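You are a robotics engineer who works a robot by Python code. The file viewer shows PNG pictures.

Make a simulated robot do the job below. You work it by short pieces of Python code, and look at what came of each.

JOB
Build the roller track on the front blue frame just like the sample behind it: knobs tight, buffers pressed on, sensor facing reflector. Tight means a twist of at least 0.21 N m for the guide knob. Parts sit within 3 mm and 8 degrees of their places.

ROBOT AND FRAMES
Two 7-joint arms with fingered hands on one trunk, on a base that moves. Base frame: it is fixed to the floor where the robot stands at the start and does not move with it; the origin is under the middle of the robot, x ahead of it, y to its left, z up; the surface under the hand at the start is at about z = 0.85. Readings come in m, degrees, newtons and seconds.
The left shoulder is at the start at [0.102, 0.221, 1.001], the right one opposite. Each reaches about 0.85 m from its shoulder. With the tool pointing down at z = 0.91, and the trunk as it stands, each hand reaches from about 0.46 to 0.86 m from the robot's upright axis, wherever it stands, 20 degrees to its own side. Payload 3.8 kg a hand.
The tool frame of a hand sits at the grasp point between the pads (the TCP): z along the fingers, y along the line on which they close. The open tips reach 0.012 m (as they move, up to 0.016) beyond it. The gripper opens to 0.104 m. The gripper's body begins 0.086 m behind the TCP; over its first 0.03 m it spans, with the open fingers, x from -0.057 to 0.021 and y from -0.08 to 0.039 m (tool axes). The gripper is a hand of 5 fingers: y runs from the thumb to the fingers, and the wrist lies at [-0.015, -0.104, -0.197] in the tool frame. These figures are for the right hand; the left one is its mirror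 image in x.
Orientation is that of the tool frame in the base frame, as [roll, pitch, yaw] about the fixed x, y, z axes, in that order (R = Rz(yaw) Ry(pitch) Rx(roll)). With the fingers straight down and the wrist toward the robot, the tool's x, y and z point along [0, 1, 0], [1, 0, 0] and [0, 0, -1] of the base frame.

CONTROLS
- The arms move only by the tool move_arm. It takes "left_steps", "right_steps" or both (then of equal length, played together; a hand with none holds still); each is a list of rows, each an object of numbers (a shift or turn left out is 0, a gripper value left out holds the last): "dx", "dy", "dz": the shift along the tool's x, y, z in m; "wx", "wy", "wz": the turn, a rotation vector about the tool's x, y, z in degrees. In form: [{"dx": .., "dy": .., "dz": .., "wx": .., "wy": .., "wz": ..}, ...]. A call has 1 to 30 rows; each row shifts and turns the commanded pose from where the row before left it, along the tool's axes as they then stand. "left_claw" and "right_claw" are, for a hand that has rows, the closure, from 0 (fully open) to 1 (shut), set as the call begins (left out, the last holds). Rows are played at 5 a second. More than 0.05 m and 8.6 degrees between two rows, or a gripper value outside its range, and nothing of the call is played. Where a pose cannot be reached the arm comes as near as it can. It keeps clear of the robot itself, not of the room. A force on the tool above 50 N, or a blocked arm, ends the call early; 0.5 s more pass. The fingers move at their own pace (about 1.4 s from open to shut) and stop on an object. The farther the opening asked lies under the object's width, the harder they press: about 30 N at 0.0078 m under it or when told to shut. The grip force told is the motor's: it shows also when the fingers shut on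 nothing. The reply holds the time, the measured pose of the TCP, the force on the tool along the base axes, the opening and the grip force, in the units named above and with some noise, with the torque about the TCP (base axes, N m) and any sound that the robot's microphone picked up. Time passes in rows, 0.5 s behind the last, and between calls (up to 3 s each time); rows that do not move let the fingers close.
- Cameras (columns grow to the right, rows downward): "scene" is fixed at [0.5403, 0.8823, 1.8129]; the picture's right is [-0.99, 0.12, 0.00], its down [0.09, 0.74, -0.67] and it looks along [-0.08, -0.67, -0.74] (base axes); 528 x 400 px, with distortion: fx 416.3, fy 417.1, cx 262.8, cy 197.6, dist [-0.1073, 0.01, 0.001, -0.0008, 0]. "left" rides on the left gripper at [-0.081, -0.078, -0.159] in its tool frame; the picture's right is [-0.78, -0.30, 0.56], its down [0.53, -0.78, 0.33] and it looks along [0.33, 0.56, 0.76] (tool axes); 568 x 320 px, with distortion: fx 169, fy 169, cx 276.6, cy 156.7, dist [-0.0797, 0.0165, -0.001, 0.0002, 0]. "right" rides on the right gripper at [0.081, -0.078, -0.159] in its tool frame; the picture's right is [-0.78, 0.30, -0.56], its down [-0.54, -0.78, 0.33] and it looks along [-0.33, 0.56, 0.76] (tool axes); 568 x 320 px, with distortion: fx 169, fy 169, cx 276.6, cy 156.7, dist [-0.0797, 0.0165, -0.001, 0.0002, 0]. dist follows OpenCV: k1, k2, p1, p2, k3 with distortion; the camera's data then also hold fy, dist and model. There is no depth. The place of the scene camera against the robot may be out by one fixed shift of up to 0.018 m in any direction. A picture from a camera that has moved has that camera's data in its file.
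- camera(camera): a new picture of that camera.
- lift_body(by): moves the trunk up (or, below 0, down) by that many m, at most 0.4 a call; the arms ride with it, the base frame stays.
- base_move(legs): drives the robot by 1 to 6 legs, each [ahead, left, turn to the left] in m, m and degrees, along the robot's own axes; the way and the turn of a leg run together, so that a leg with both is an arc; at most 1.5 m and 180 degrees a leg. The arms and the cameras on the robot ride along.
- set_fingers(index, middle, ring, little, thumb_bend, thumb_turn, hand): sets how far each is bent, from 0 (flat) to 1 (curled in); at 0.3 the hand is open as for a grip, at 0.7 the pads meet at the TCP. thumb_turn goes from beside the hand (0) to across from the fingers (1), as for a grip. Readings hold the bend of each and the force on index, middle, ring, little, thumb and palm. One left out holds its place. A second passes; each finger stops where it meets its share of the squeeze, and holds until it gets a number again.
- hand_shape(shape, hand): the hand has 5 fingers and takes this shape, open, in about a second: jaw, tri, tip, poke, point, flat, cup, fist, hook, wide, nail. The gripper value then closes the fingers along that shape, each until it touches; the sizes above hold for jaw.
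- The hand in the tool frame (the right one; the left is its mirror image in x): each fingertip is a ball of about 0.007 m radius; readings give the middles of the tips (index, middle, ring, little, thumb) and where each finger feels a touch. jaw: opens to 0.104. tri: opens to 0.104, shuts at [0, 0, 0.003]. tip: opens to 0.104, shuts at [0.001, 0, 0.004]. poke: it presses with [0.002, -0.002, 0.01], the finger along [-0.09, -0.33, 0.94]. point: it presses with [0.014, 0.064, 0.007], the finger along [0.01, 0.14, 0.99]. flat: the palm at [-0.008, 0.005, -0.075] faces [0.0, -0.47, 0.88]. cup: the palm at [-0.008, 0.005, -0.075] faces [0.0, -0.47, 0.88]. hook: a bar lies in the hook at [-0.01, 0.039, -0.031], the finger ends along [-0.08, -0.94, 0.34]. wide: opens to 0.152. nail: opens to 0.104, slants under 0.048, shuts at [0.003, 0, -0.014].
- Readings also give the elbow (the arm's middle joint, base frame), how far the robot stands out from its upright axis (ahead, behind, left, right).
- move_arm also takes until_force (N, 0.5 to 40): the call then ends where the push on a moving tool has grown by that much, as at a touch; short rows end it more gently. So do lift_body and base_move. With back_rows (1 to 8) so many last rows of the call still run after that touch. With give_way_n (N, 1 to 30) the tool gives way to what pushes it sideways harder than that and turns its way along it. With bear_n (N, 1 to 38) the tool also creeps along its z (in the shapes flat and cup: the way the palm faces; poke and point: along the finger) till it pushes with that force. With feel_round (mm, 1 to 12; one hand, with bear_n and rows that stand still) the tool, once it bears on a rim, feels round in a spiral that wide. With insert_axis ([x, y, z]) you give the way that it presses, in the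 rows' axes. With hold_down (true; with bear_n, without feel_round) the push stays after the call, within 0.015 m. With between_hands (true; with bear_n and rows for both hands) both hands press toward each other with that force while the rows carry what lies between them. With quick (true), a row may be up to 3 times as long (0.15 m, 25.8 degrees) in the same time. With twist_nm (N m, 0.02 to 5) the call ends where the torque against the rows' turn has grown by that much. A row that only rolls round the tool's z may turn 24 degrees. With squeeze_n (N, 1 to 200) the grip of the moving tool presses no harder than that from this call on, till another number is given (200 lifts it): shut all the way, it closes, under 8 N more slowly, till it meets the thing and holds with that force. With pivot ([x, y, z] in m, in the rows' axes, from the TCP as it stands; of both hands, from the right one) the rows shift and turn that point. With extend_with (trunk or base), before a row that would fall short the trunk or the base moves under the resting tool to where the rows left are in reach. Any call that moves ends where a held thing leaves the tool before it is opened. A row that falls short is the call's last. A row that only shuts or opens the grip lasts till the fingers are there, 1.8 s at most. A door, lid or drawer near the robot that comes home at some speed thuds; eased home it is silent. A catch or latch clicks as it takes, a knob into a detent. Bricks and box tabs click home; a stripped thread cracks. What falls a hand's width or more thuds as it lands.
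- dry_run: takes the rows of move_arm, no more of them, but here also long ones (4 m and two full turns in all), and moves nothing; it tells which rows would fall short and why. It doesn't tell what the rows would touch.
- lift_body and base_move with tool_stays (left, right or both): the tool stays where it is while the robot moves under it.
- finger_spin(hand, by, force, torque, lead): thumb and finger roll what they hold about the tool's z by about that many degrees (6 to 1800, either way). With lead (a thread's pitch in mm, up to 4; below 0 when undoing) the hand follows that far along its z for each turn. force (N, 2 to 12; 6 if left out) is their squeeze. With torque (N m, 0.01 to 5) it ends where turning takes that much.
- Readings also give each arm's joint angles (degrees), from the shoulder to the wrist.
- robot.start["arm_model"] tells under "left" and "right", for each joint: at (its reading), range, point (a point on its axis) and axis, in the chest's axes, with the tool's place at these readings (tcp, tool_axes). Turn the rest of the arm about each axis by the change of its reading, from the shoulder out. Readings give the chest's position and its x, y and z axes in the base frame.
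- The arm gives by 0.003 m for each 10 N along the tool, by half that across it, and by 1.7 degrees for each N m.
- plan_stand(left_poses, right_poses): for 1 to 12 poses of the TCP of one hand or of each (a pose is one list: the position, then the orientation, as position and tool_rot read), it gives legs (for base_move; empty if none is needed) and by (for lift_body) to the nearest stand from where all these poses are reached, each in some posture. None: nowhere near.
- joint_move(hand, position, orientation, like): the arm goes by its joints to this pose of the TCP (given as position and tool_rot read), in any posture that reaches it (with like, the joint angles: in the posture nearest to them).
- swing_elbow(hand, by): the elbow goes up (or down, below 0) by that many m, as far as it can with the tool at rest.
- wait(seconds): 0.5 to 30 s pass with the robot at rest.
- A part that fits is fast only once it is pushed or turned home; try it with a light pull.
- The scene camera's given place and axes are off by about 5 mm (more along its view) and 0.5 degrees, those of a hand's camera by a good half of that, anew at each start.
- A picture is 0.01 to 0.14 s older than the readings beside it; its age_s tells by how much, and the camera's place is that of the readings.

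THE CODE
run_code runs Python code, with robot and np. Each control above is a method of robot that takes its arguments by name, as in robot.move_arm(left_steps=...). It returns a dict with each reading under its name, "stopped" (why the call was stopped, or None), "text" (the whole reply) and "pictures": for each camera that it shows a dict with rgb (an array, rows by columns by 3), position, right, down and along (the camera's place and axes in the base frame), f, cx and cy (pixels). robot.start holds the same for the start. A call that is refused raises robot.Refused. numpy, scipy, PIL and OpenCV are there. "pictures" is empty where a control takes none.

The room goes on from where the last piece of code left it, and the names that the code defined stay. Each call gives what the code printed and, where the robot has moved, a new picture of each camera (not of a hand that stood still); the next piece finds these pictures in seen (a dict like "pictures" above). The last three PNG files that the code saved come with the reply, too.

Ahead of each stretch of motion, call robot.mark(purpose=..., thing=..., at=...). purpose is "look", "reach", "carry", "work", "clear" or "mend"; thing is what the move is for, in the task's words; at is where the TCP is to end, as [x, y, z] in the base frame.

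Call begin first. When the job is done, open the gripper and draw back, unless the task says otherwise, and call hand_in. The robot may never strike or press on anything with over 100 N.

Request:
begin()

```text
The code runs in /workdir/runs/start0.
clock: 0.0
left_position: [0.429, 0.2217, 1.1935]
left_tool_rot: [-179.8, 0.0, 90.0]
left_force: [0.7, -0.9, 0.5]
left_ft_torque: [-0.01, -0.04, 0.03]
left_grip_width: 0.1042
left_grasp_force: 0.0
left_shape: jaw
left_bend: [0.3, 0.3, 0.3, 0.3, 0.3, 0.97]
left_finger forces: [0.0, 0.0, 0.0, 0.1, 0.0, 0.0]
left_fingertips: [[-0.005, 0.0579, 0.0034], [0.0106, 0.0589, 0.0039], [0.0284, 0.0597, -0.0001], [0.0427, 0.0567, -0.0191], [0.0001, -0.0587, 0.0018]]
left_joint angles: [152.9, 53.1, -69.4, 98.8, 99.0, -115.2, 48.6]
left_elbow: [0.2369, 0.4395, 1.146]
right_position: [0.5002, -0.2054, 1.2012]
right_tool_rot: [-180.0, 0.1, 90.1]
right_force: [0.7, -0.5, 0.2]
right_ft_torque: [-0.01, -0.01, -0.02]
right_grip_width: 0.1036
right_grasp_force: 0.1
right_shape: jaw
right_bend: [0.3, 0.3, 0.3, 0.3, 0.3, 0.97]
right_finger forces: [0.0, 0.1, 0.0, 0.1, 0.0, 0.1]
right_fingertips: [[0.0066, 0.0587, 0.0026], [-0.0114, 0.0589, 0.0036], [-0.0281, 0.0587, 0.0004], [-0.0425, 0.0565, -0.0183], [-0.0003, -0.0589, 0.0017]]
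right_joint angles: [143.6, 42.3, -63.1, 85.9, -93.8, 115.2, -137.7]
right_elbow: [0.2855, -0.3941, 1.1437]
trunk travel left (down, up): [-0.1, 0.356]
robot x, y, heading: [-0.0007, -0.0015, 0.0]
stands out: [0.576, 0.316, 0.513, 0.476]
chest position: [0.0651, 0.0009, 1.0125]
chest axes: [[0.9459, 0.0, -0.3246], [0.0, 1.0, 0.0], [0.3246, 0.0, 0.9459]]
at 0 s; pictures: scene, right, left
```

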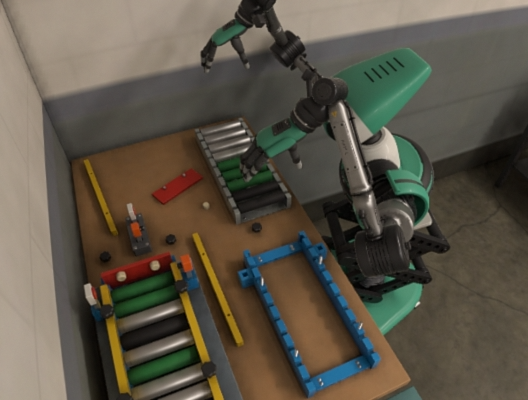

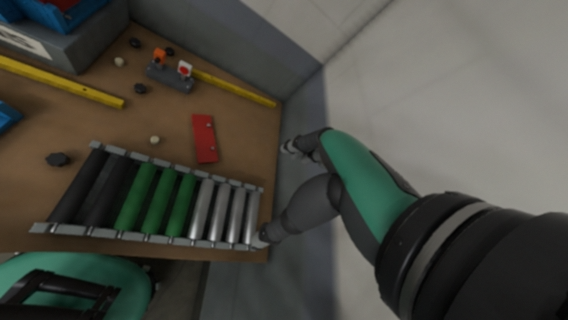

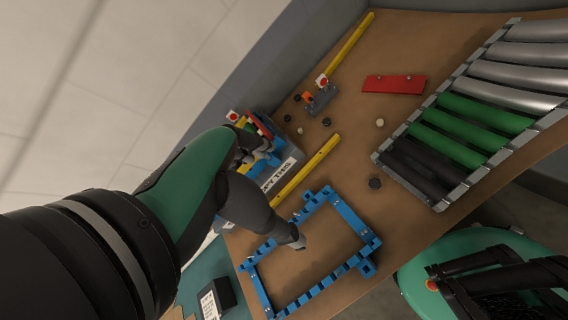

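```python
import numpy as np, cv2, os
from PIL import Image
print(os.getcwd())
st=robot.start
print(st.keys())
for k,p in st['pictures'].items():
    print(k,{a:(b if a!='rgb' else b.shape) for a,b in p.items()})
print(st['arm_model'])
def save(img,name,scale=3,crop=None):
    if crop is not None:
        x0,y0,x1,y1=crop; img=img[y0:y1,x0:x1]
    im=cv2.resize(img,None,fx=scale,fy=scale,interpolation=cv2.INTER_CUBIC)
    Image.fromarray(im).save(name)
P0=st['pictures']
save(P0['scene']['rgb'],'s0.png',4,(60,100,420,400))
save(P0['left']['rgb'],'l0.png',3.5,(150,0,568,320))
save(P0['right']['rgb'],'r0.png',4,(0,0,330,320))
```

```text
/workdir/runs/start0
dict_keys(['stopped', 'text', 'clock', 'left_position', 'left_tool_rot', 'left_force', 'left_ft_torque', 'left_grip_width', 'left_grasp_force', 'left_shape', 'left_bend', 'left_finger forces', 'left_fingertips', 'left_joint angles', 'left_elbow', 'right_position', 'right_tool_rot', 'right_force', 'right_ft_torque', 'right_grip_width', 'right_grasp_force', 'right_shape', 'right_bend', 'right_finger forces', 'right_fingertips', 'right_joint angles', 'right_elbow', 'trunk travel left (down, up)', 'robot x, y, heading', 'stands out', 'chest position', 'chest axes', 'pictures', 'arm_model'])
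scene {'position': array([0.5403, 0.8823, 1.8129]), 'right': array([-0.9923,  0.1242,  0.    ]), 'down': array([ 0.0922,  0.7364, -0.6702]), 'along': array([-0.0833, -0.6651, -0.7421]), 'f': 416.3, 'cx': 262.8, 'cy': 197.6, 'fy': 417.1, 'dist': array([-0.1073,  0.01  ,  0.001 , -0.0008,  0.    ]), 'model': 'radial', 'age_s': 0.109, 'rgb': (400, 528, 3)}
right {'position': array([ 0.4219, -0.1217,  1.3608]), 'right': array([ 0.2949, -0.7765,  0.5568]), 'down': array([-0.7771, -0.534 , -0.3331]), 'along': array([ 0.5559, -0.3344, -0.761 ]), 'f': 169.0, 'cx': 276.6, 'cy': 156.7, 'fy': 169.0, 'dist': array([-0.0797,  0.0165, -0.001 ,  0.0002,  0.    ]), 'model': 'radial', 'age_s': 0.027, 'rgb': (320, 568, 3)}
left {'position': array([0.3503, 0.1406, 1.3535]), 'right': array([-0.2965, -0.7769, -0.5554]), 'down': array([-0.7781,  0.5337, -0.3312]), 'along': array([ 0.5538,  0.334 , -0.7627]), 'f': 169.0, 'cx': 276.6, 'cy': 156.7, 'fy': 169.0, 'dist': array([-0.0797,  0.0165, -0.001 ,  0.0002,  0.    ]), 'model': 'radial', 'age_s': 0.051, 'rgb': (320, 568, 3)}
{'left': {'at': [152.94, 53.09, -69.38, 98.82, 98.96, -115.17, 48.58], 'range': [[-66.0, 170.0], [-23.0, 147.0], [-147.0, 147.0], [2.0, 144.0], [-164.0, 164.0], [-115.0, 115.0], [-172.0, 172.0]], 'point': [[0.0396, 0.1521, 0.0002], [0.0396, 0.2211, 0.0002], [0.0635, 0.2911, 0.047], [0.1201, 0.438, 0.1808], [0.1266, 0.3876, 0.2773], [0.1231, 0.2364, 0.4412], [0.1686, 0.2364, 0.4104]], 'axis': [[0.0, -1.0, 0.0], [-0.8907, 0.0, 0.4546], [-0.273, -0.7996, -0.5349], [0.9616, -0.2115, -0.1747], [0.0156, 0.678, -0.7349], [-0.4203, -0.6624, -0.6201], [-0.8278, 0.0, 0.5611]], 'slides': [False, False, False, False, False, False, False], 'tcp': [0.2857, 0.2214, 0.2884], 'tool_axes': [[-0.0006, 1.0, -0.0009], [0.9463, 0.0009, 0.3234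], [0.3234, -0.0006, -0.9463]]}, 'right': {'at': [143.59, 42.33, -63.07, 85.91, -93.82, 115.16, -137.7], 'range': [[-66.0, 170.0], [-23.0, 147.0], [-147.0, 147.0], [2.0, 144.0], [-164.0, 164.0], [-115.0, 115.0], [-172.0, 172.0]], 'point': [[0.0396, -0.1521, 0.0002], [0.0396, -0.2211, 0.0002], [0.078, -0.2801, 0.0523], [0.1674, -0.3983, 0.1962], [0.1828, -0.3556, 0.2953], [0.1879, -0.2197, 0.4721], [0.2334, -0.2197, 0.4413]], 'axis': [[0.0, -1.0, 0.0], [0.805, 0.0, -0.5933], [0.4386, -0.6734, 0.5951], [-0.8986, -0.3348, 0.2834], [0.0229, 0.6094, 0.7925], [-0.3773, 0.7394, -0.5576], [0.8282, 0.0, -0.5604]], 'slides': [False, False, False, False, False, False, False], 'tcp': [0.3506, -0.2047, 0.3194], 'tool_axes': [[-0.0002, 1.0, -0.0003], [0.946, 0.0002, 0.3242], [0.3242, -0.0002, -0.946]]}}
at 0 s; pictures: s0.png, l0.png, r0.png
```

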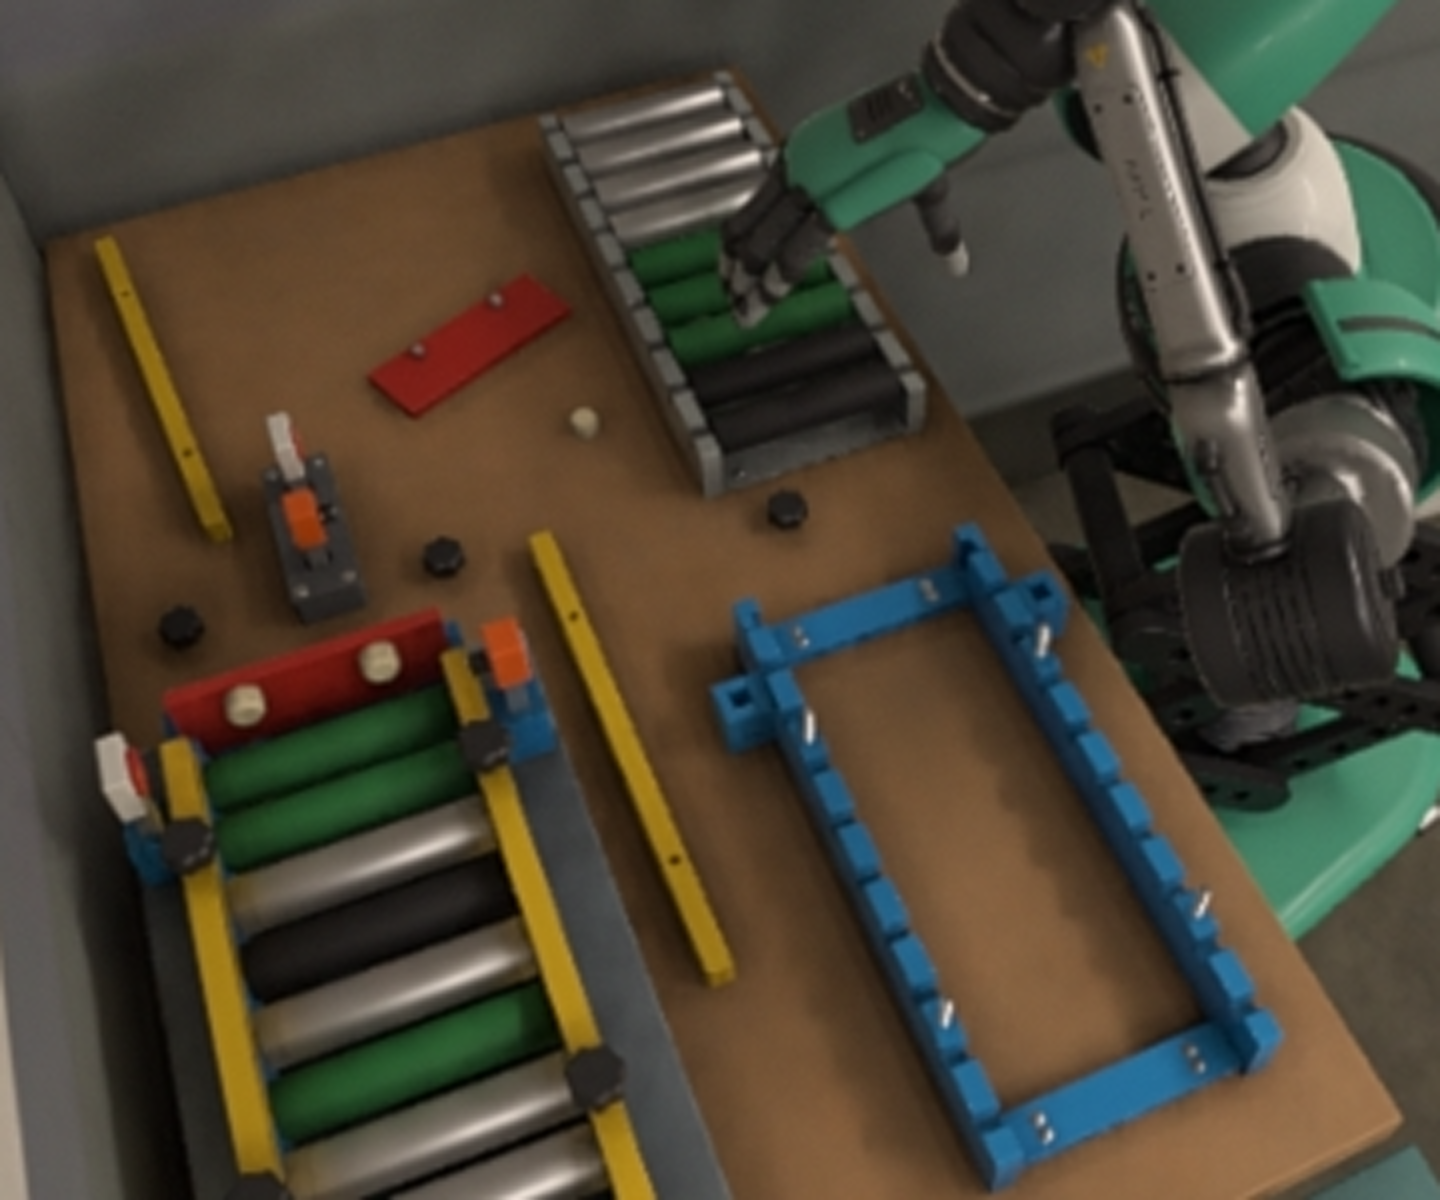

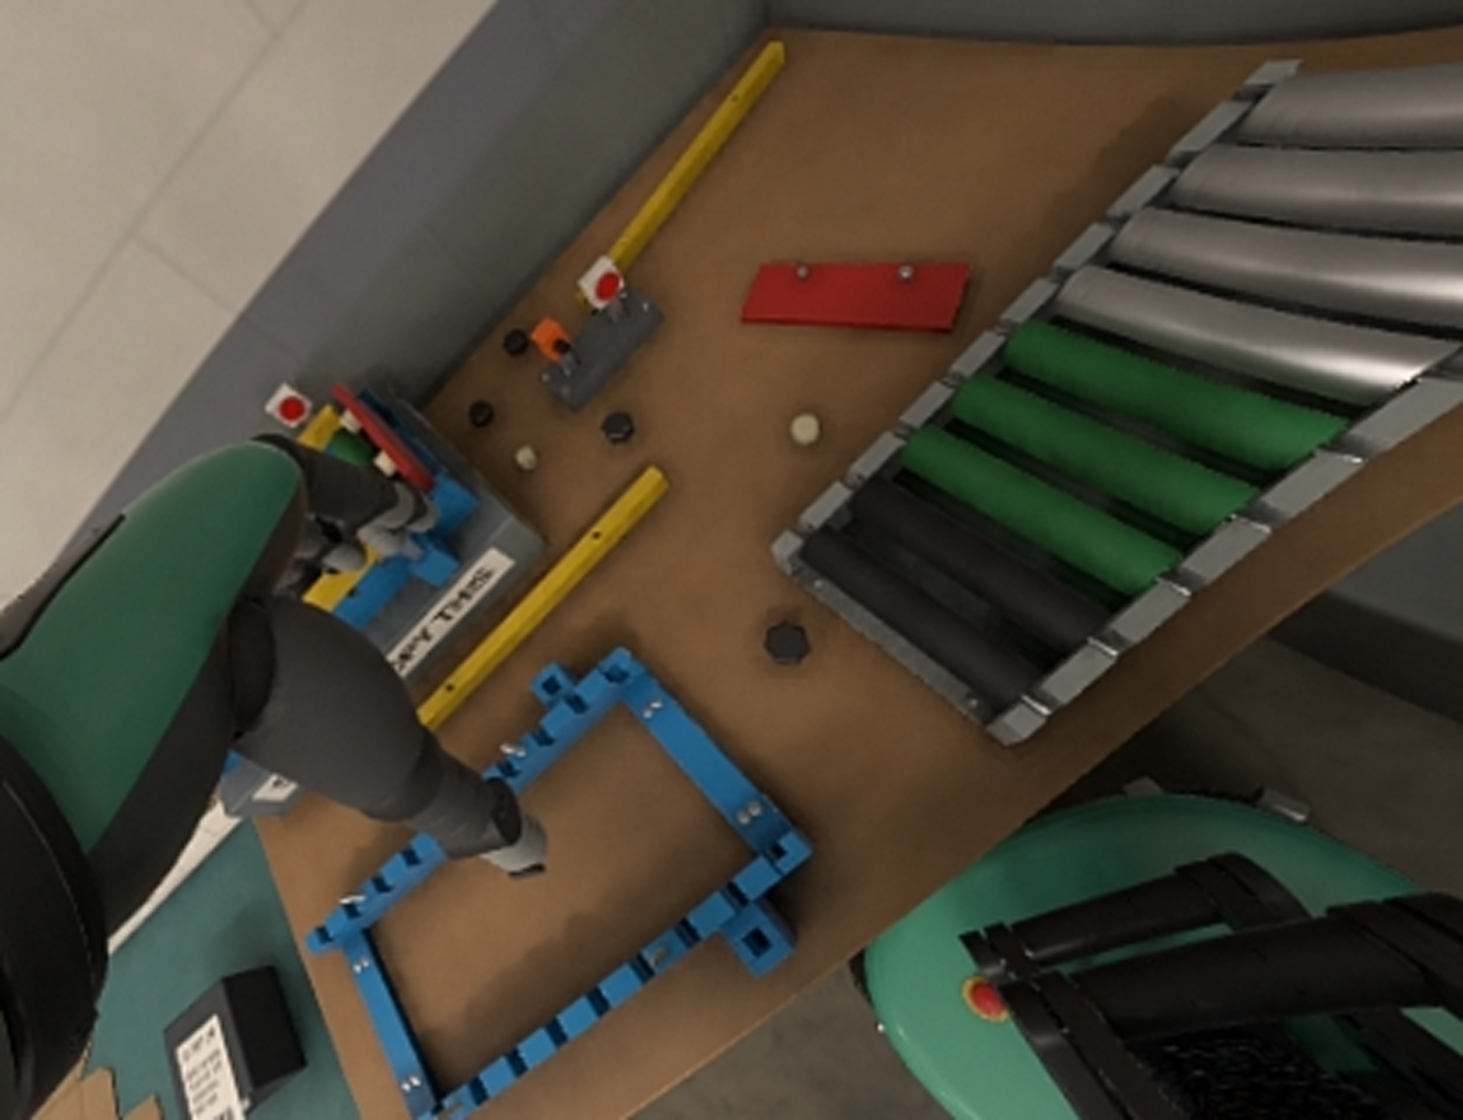

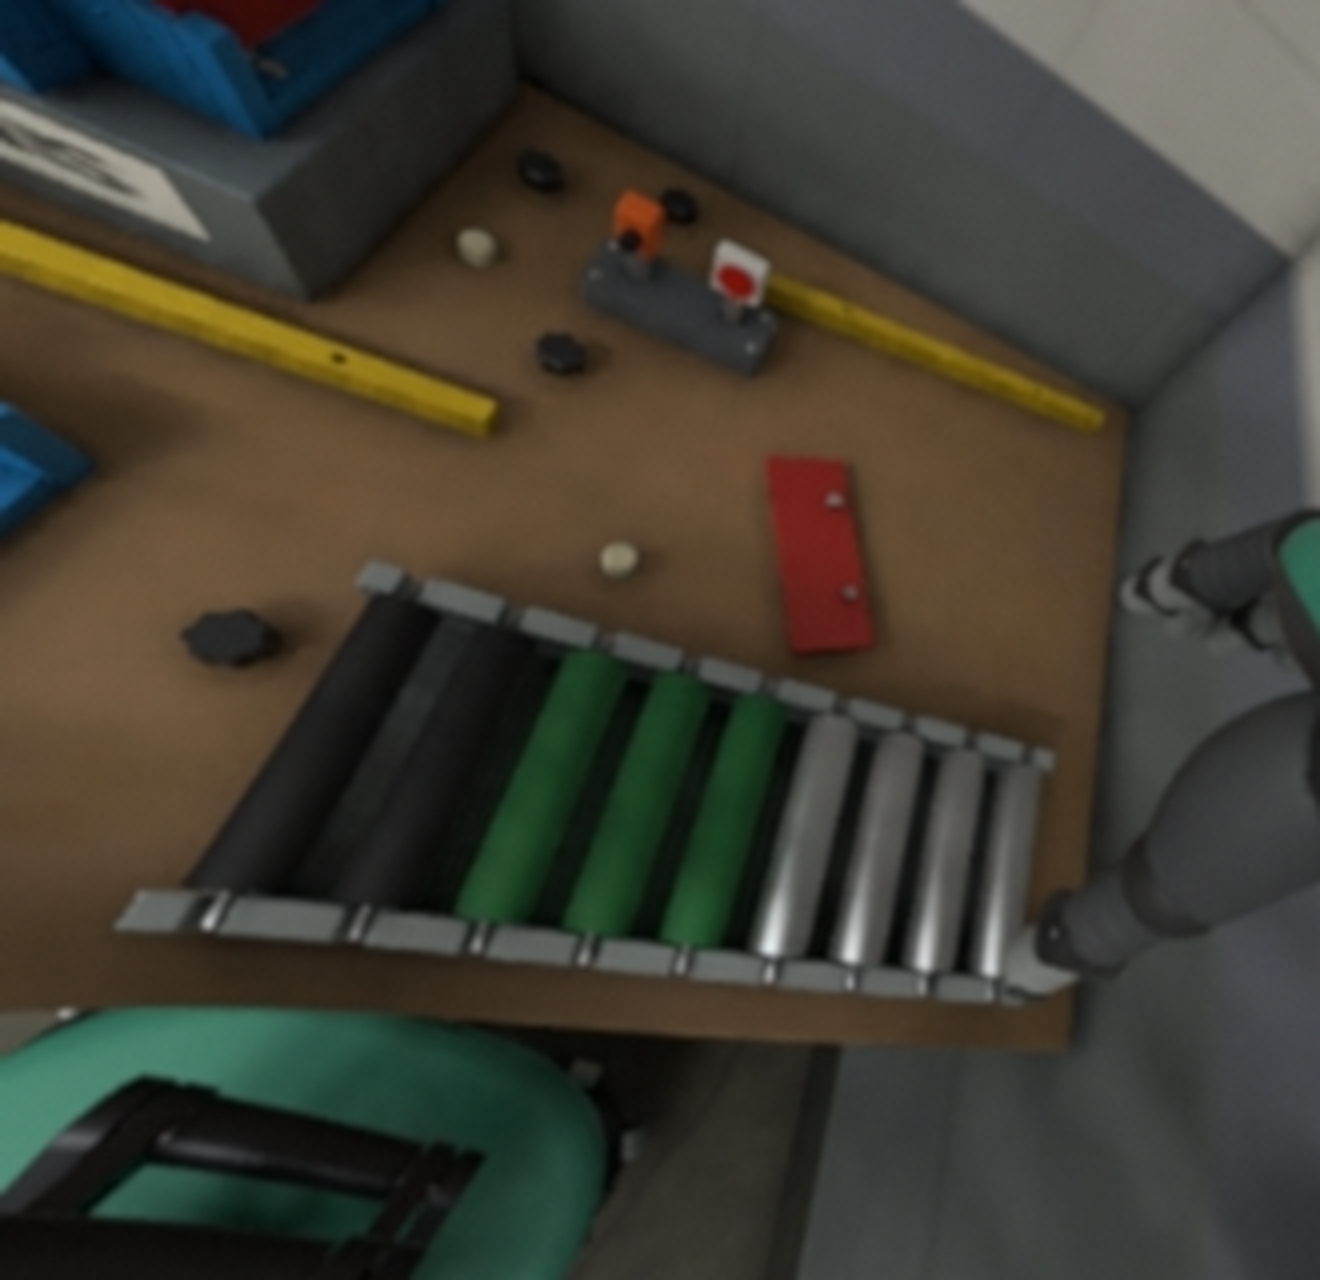

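```python
import time
def grab(cam,n=6):
    ims=[];p=None
    for i in range(n):
        r=robot.camera(camera=cam); p=r['pictures'][cam]; ims.append(p['rgb'].astype(np.float32))
    q=dict(p); q['rgb']=np.clip(np.mean(ims,0),0,255).astype(np.uint8); q['f32']=np.mean(ims,0)
    return q,r
t=time.time()
S0,r=grab('scene',8); print(r['text'], time.time()-t)
L0,r=grab('left',6); R0,r=grab('right',6)
print(r['clock'] if 'clock' in r else r.keys())
def K(p): return np.array([[p['f'],0,p['cx']],[0,p['fy'],p['cy']],[0,0,1.]])
def Rc(p): return np.array([p['right'],p['down'],p['along']])
def ray(p,uv):
    uv=np.array(uv,float).reshape(-1,1,2)
    n=cv2.undistortPointsIter(uv,K(p),np.array(p['dist']),None,None,(cv2.TERM_CRITERIA_COUNT|cv2.TERM_CRITERIA_EPS,100,1e-10)).reshape(-1,2)
    d=np.c_[n,np.ones(len(n))]@Rc(p)
    return d/np.linalg.norm(d,axis=1,keepdims=True)
def onz(p,uv,z):
    d=ray(p,uv); t=(z-p['position'][2])/d[:,2]
    out=p['position']+d*t[:,None]
    return out[0] if len(out)==1 else out
def proj(p,X):
    X=np.array(X,float).reshape(-1,3)
    c=(X-p['position'])@Rc(p).T
    x=c[:,0]/c[:,2]; y=c[:,1]/c[:,2]
    k1,k2,p1,p2,k3=p['dist']; r2=x*x+y*y
    f=1+k1*r2+k2*r2**2+k3*r2**3
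    xd=x*f+2*p1*x*y+p2*(r2+2*x*x); yd=y*f+p1*(r2+2*y*y)+2*p2*x*y
    return np.c_[p['f']*xd+p['cx'],p['fy']*yd+p['cy']]
def tri(obs):
    A=np.zeros((3,3));b=np.zeros(3)
    for p,uv in obs:
        d=ray(p,uv)[0];M=np.eye(3)-np.outer(d,d);A+=M;b+=M@p['position']
    X=np.linalg.solve(A,b)
    return X,[np.round(proj(p,X)[0]-uv,1) for p,uv in obs]
def gridsave(p,name,crop,scale,step=10,gamma=1.0,pts=None):
    img=p['rgb'] if isinstance(p,dict) else p
    x0,y0,x1,y1=crop
    im=img[y0:y1,x0:x1].astype(np.float32)
    if gamma!=1: im=255*(im/255)**gamma
    im=cv2.resize(im,None,fx=scale,fy=scale,interpolation=cv2.INTER_CUBIC)
    im=np.ascontiguousarray(np.clip(im,0,255).astype(np.uint8))
    H,W=im.shape[:2]
    for x in range((x0+step-1)//step*step,x1,step):
        X=int((x-x0+.5)*scale); cv2.line(im,(X,0),(X,8),(255,255,0),1); cv2.putText(im,str(x),(X-12,20),0,0.4,(255,255,0),1)
    for y in range((y0+step-1)//step*step,y1,step):
        Y=int((y-y0+.5)*scale); cv2.line(im,(0,Y),(8,Y),(255,255,0),1); cv2.putText(im,str(y),(10,Y+4),0,0.4,(255,255,0),1)
    if pts is not None:
        for u,v in pts:
            cv2.drawMarker(im,(int((u-x0+.5)*scale),int((v-y0+.5)*scale)),(255,0,255),cv2.MARKER_CROSS,8,1)
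    Image.fromarray(im).save(name)
gridsave(S0,'a.png',(75,240,245,400),7,gamma=0.8)
gridsave(S0,'b.png',(230,220,390,400),7,gamma=0.8)
gridsave(S0,'c.png',(70,110,300,275),6,gamma=0.8)
```

```text
taken 3.538167715072632
dict_keys(['stopped', 'text', 'taken', 'pictures'])
at 0 s; pictures: a.png, b.png, c.png
```

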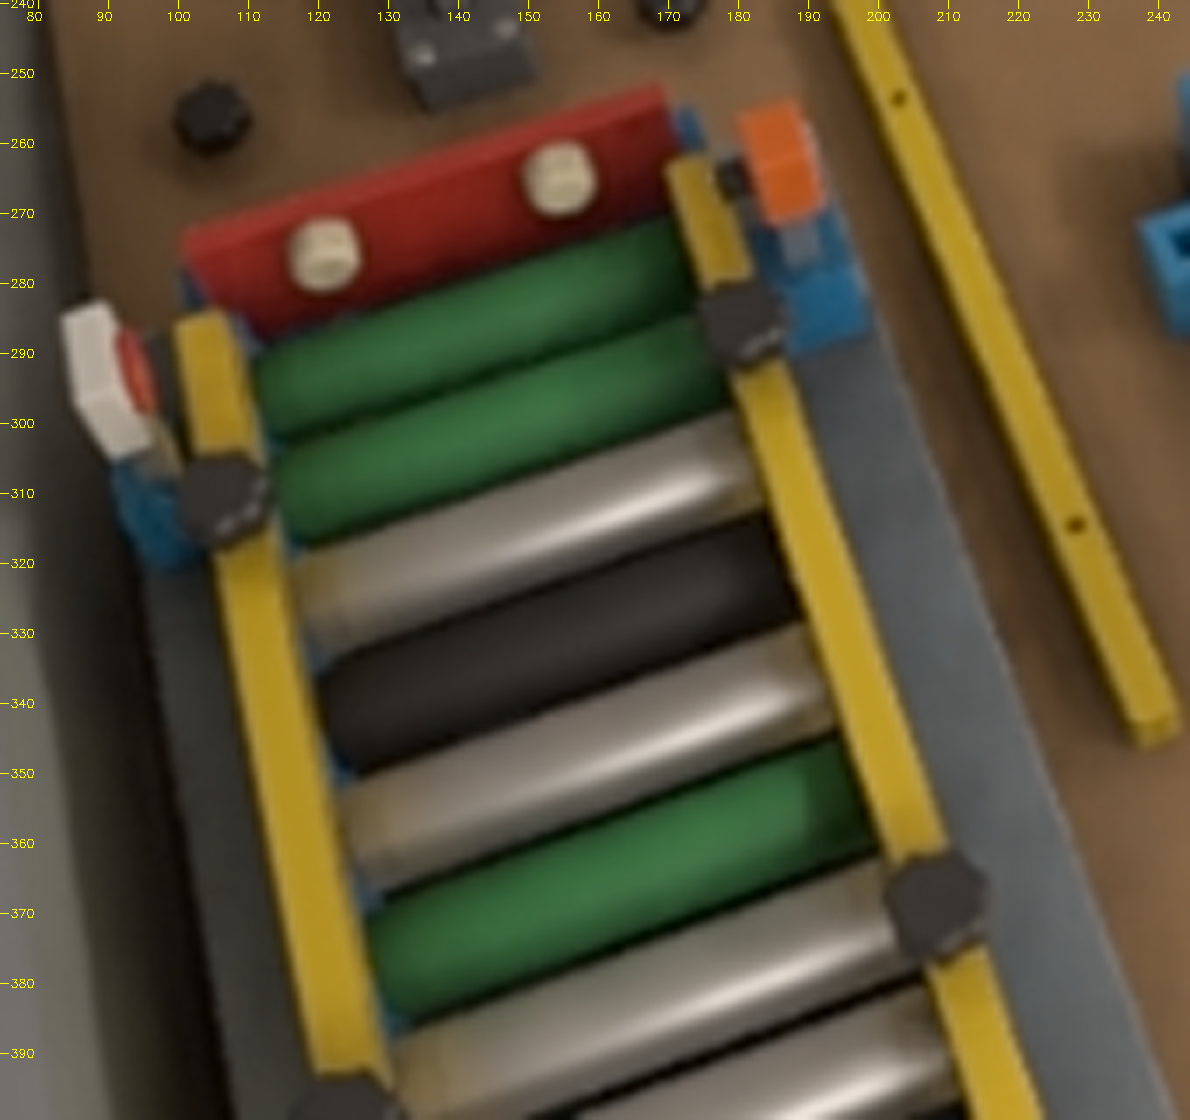

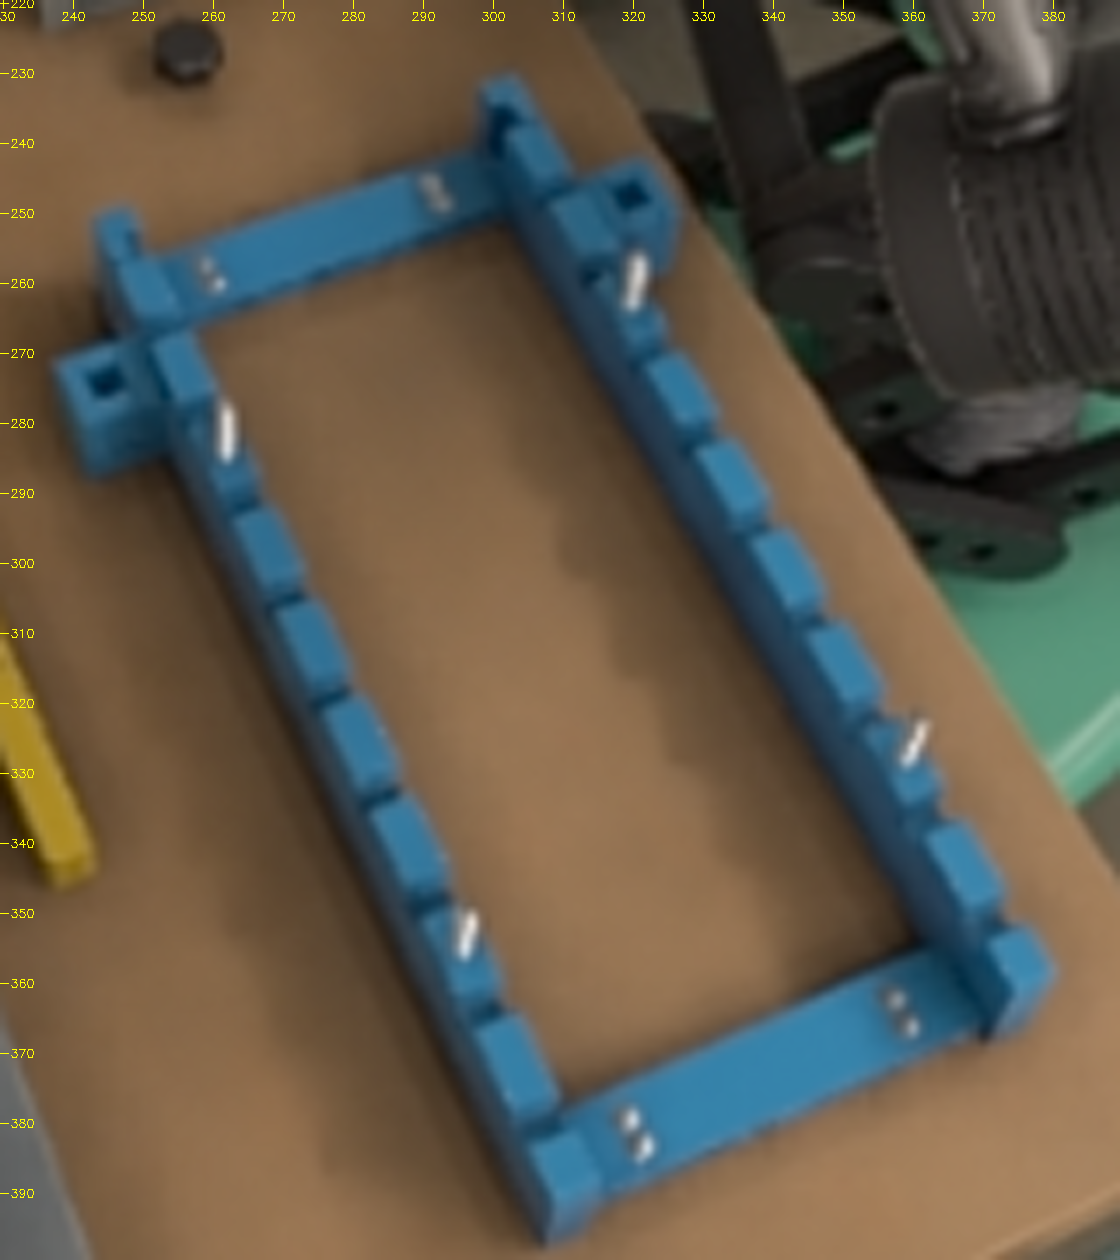

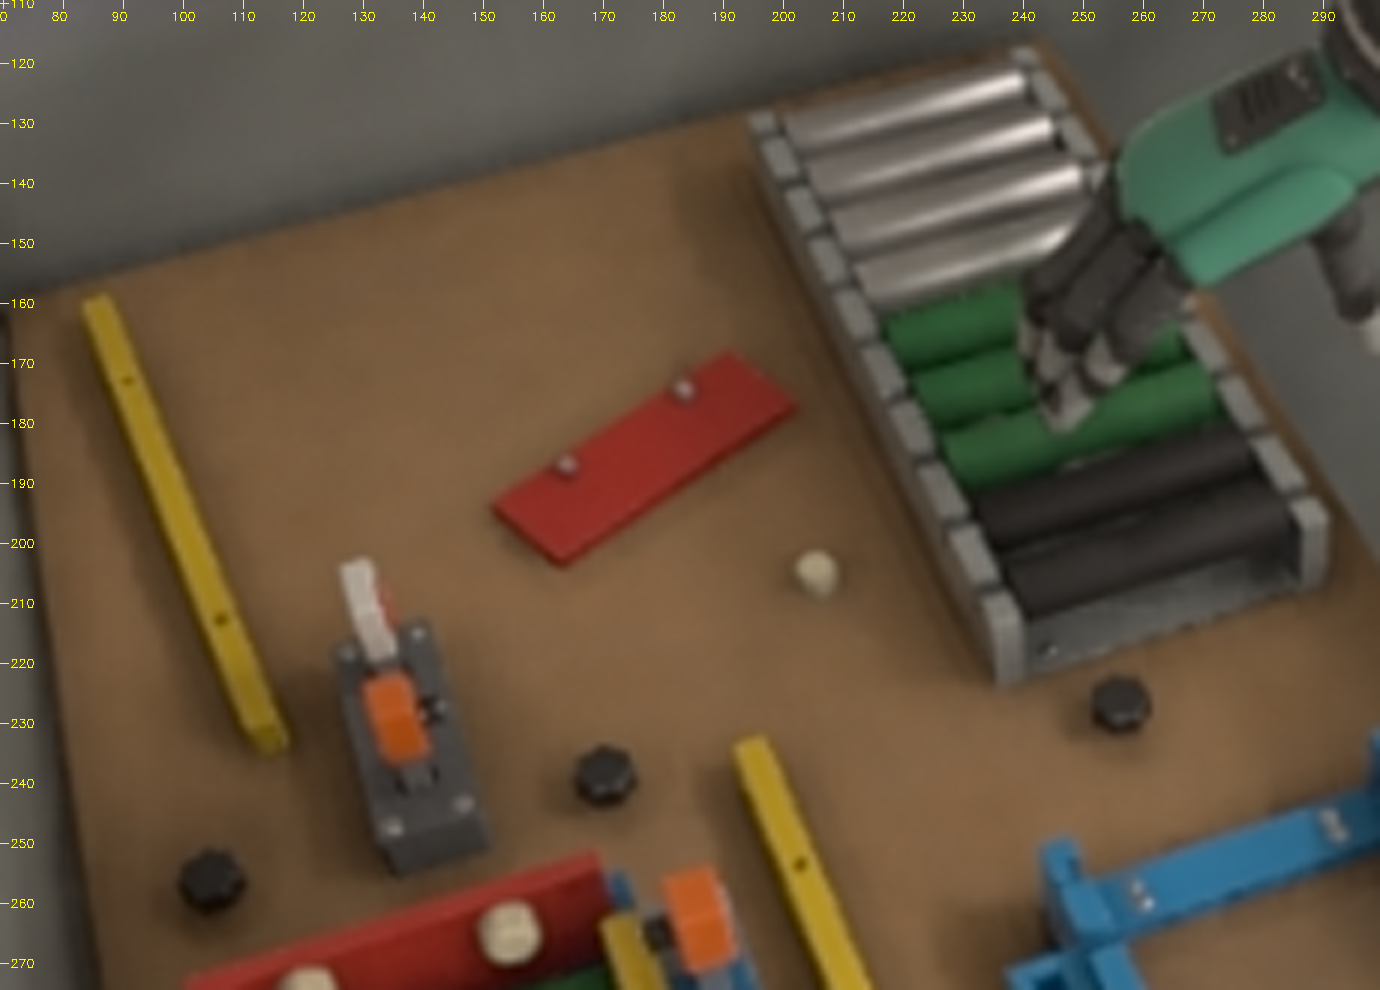

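```python
gridsave(L0,'a.png',(225,170,400,320),7,gamma=0.8)
gridsave(L0,'b.png',(215,0,440,200),6,gamma=0.8)
gridsave(R0,'c.png',(0,0,290,270),5,gamma=0.7)
```

```text
at 0 s; pictures: a.png, b.png, c.png
```

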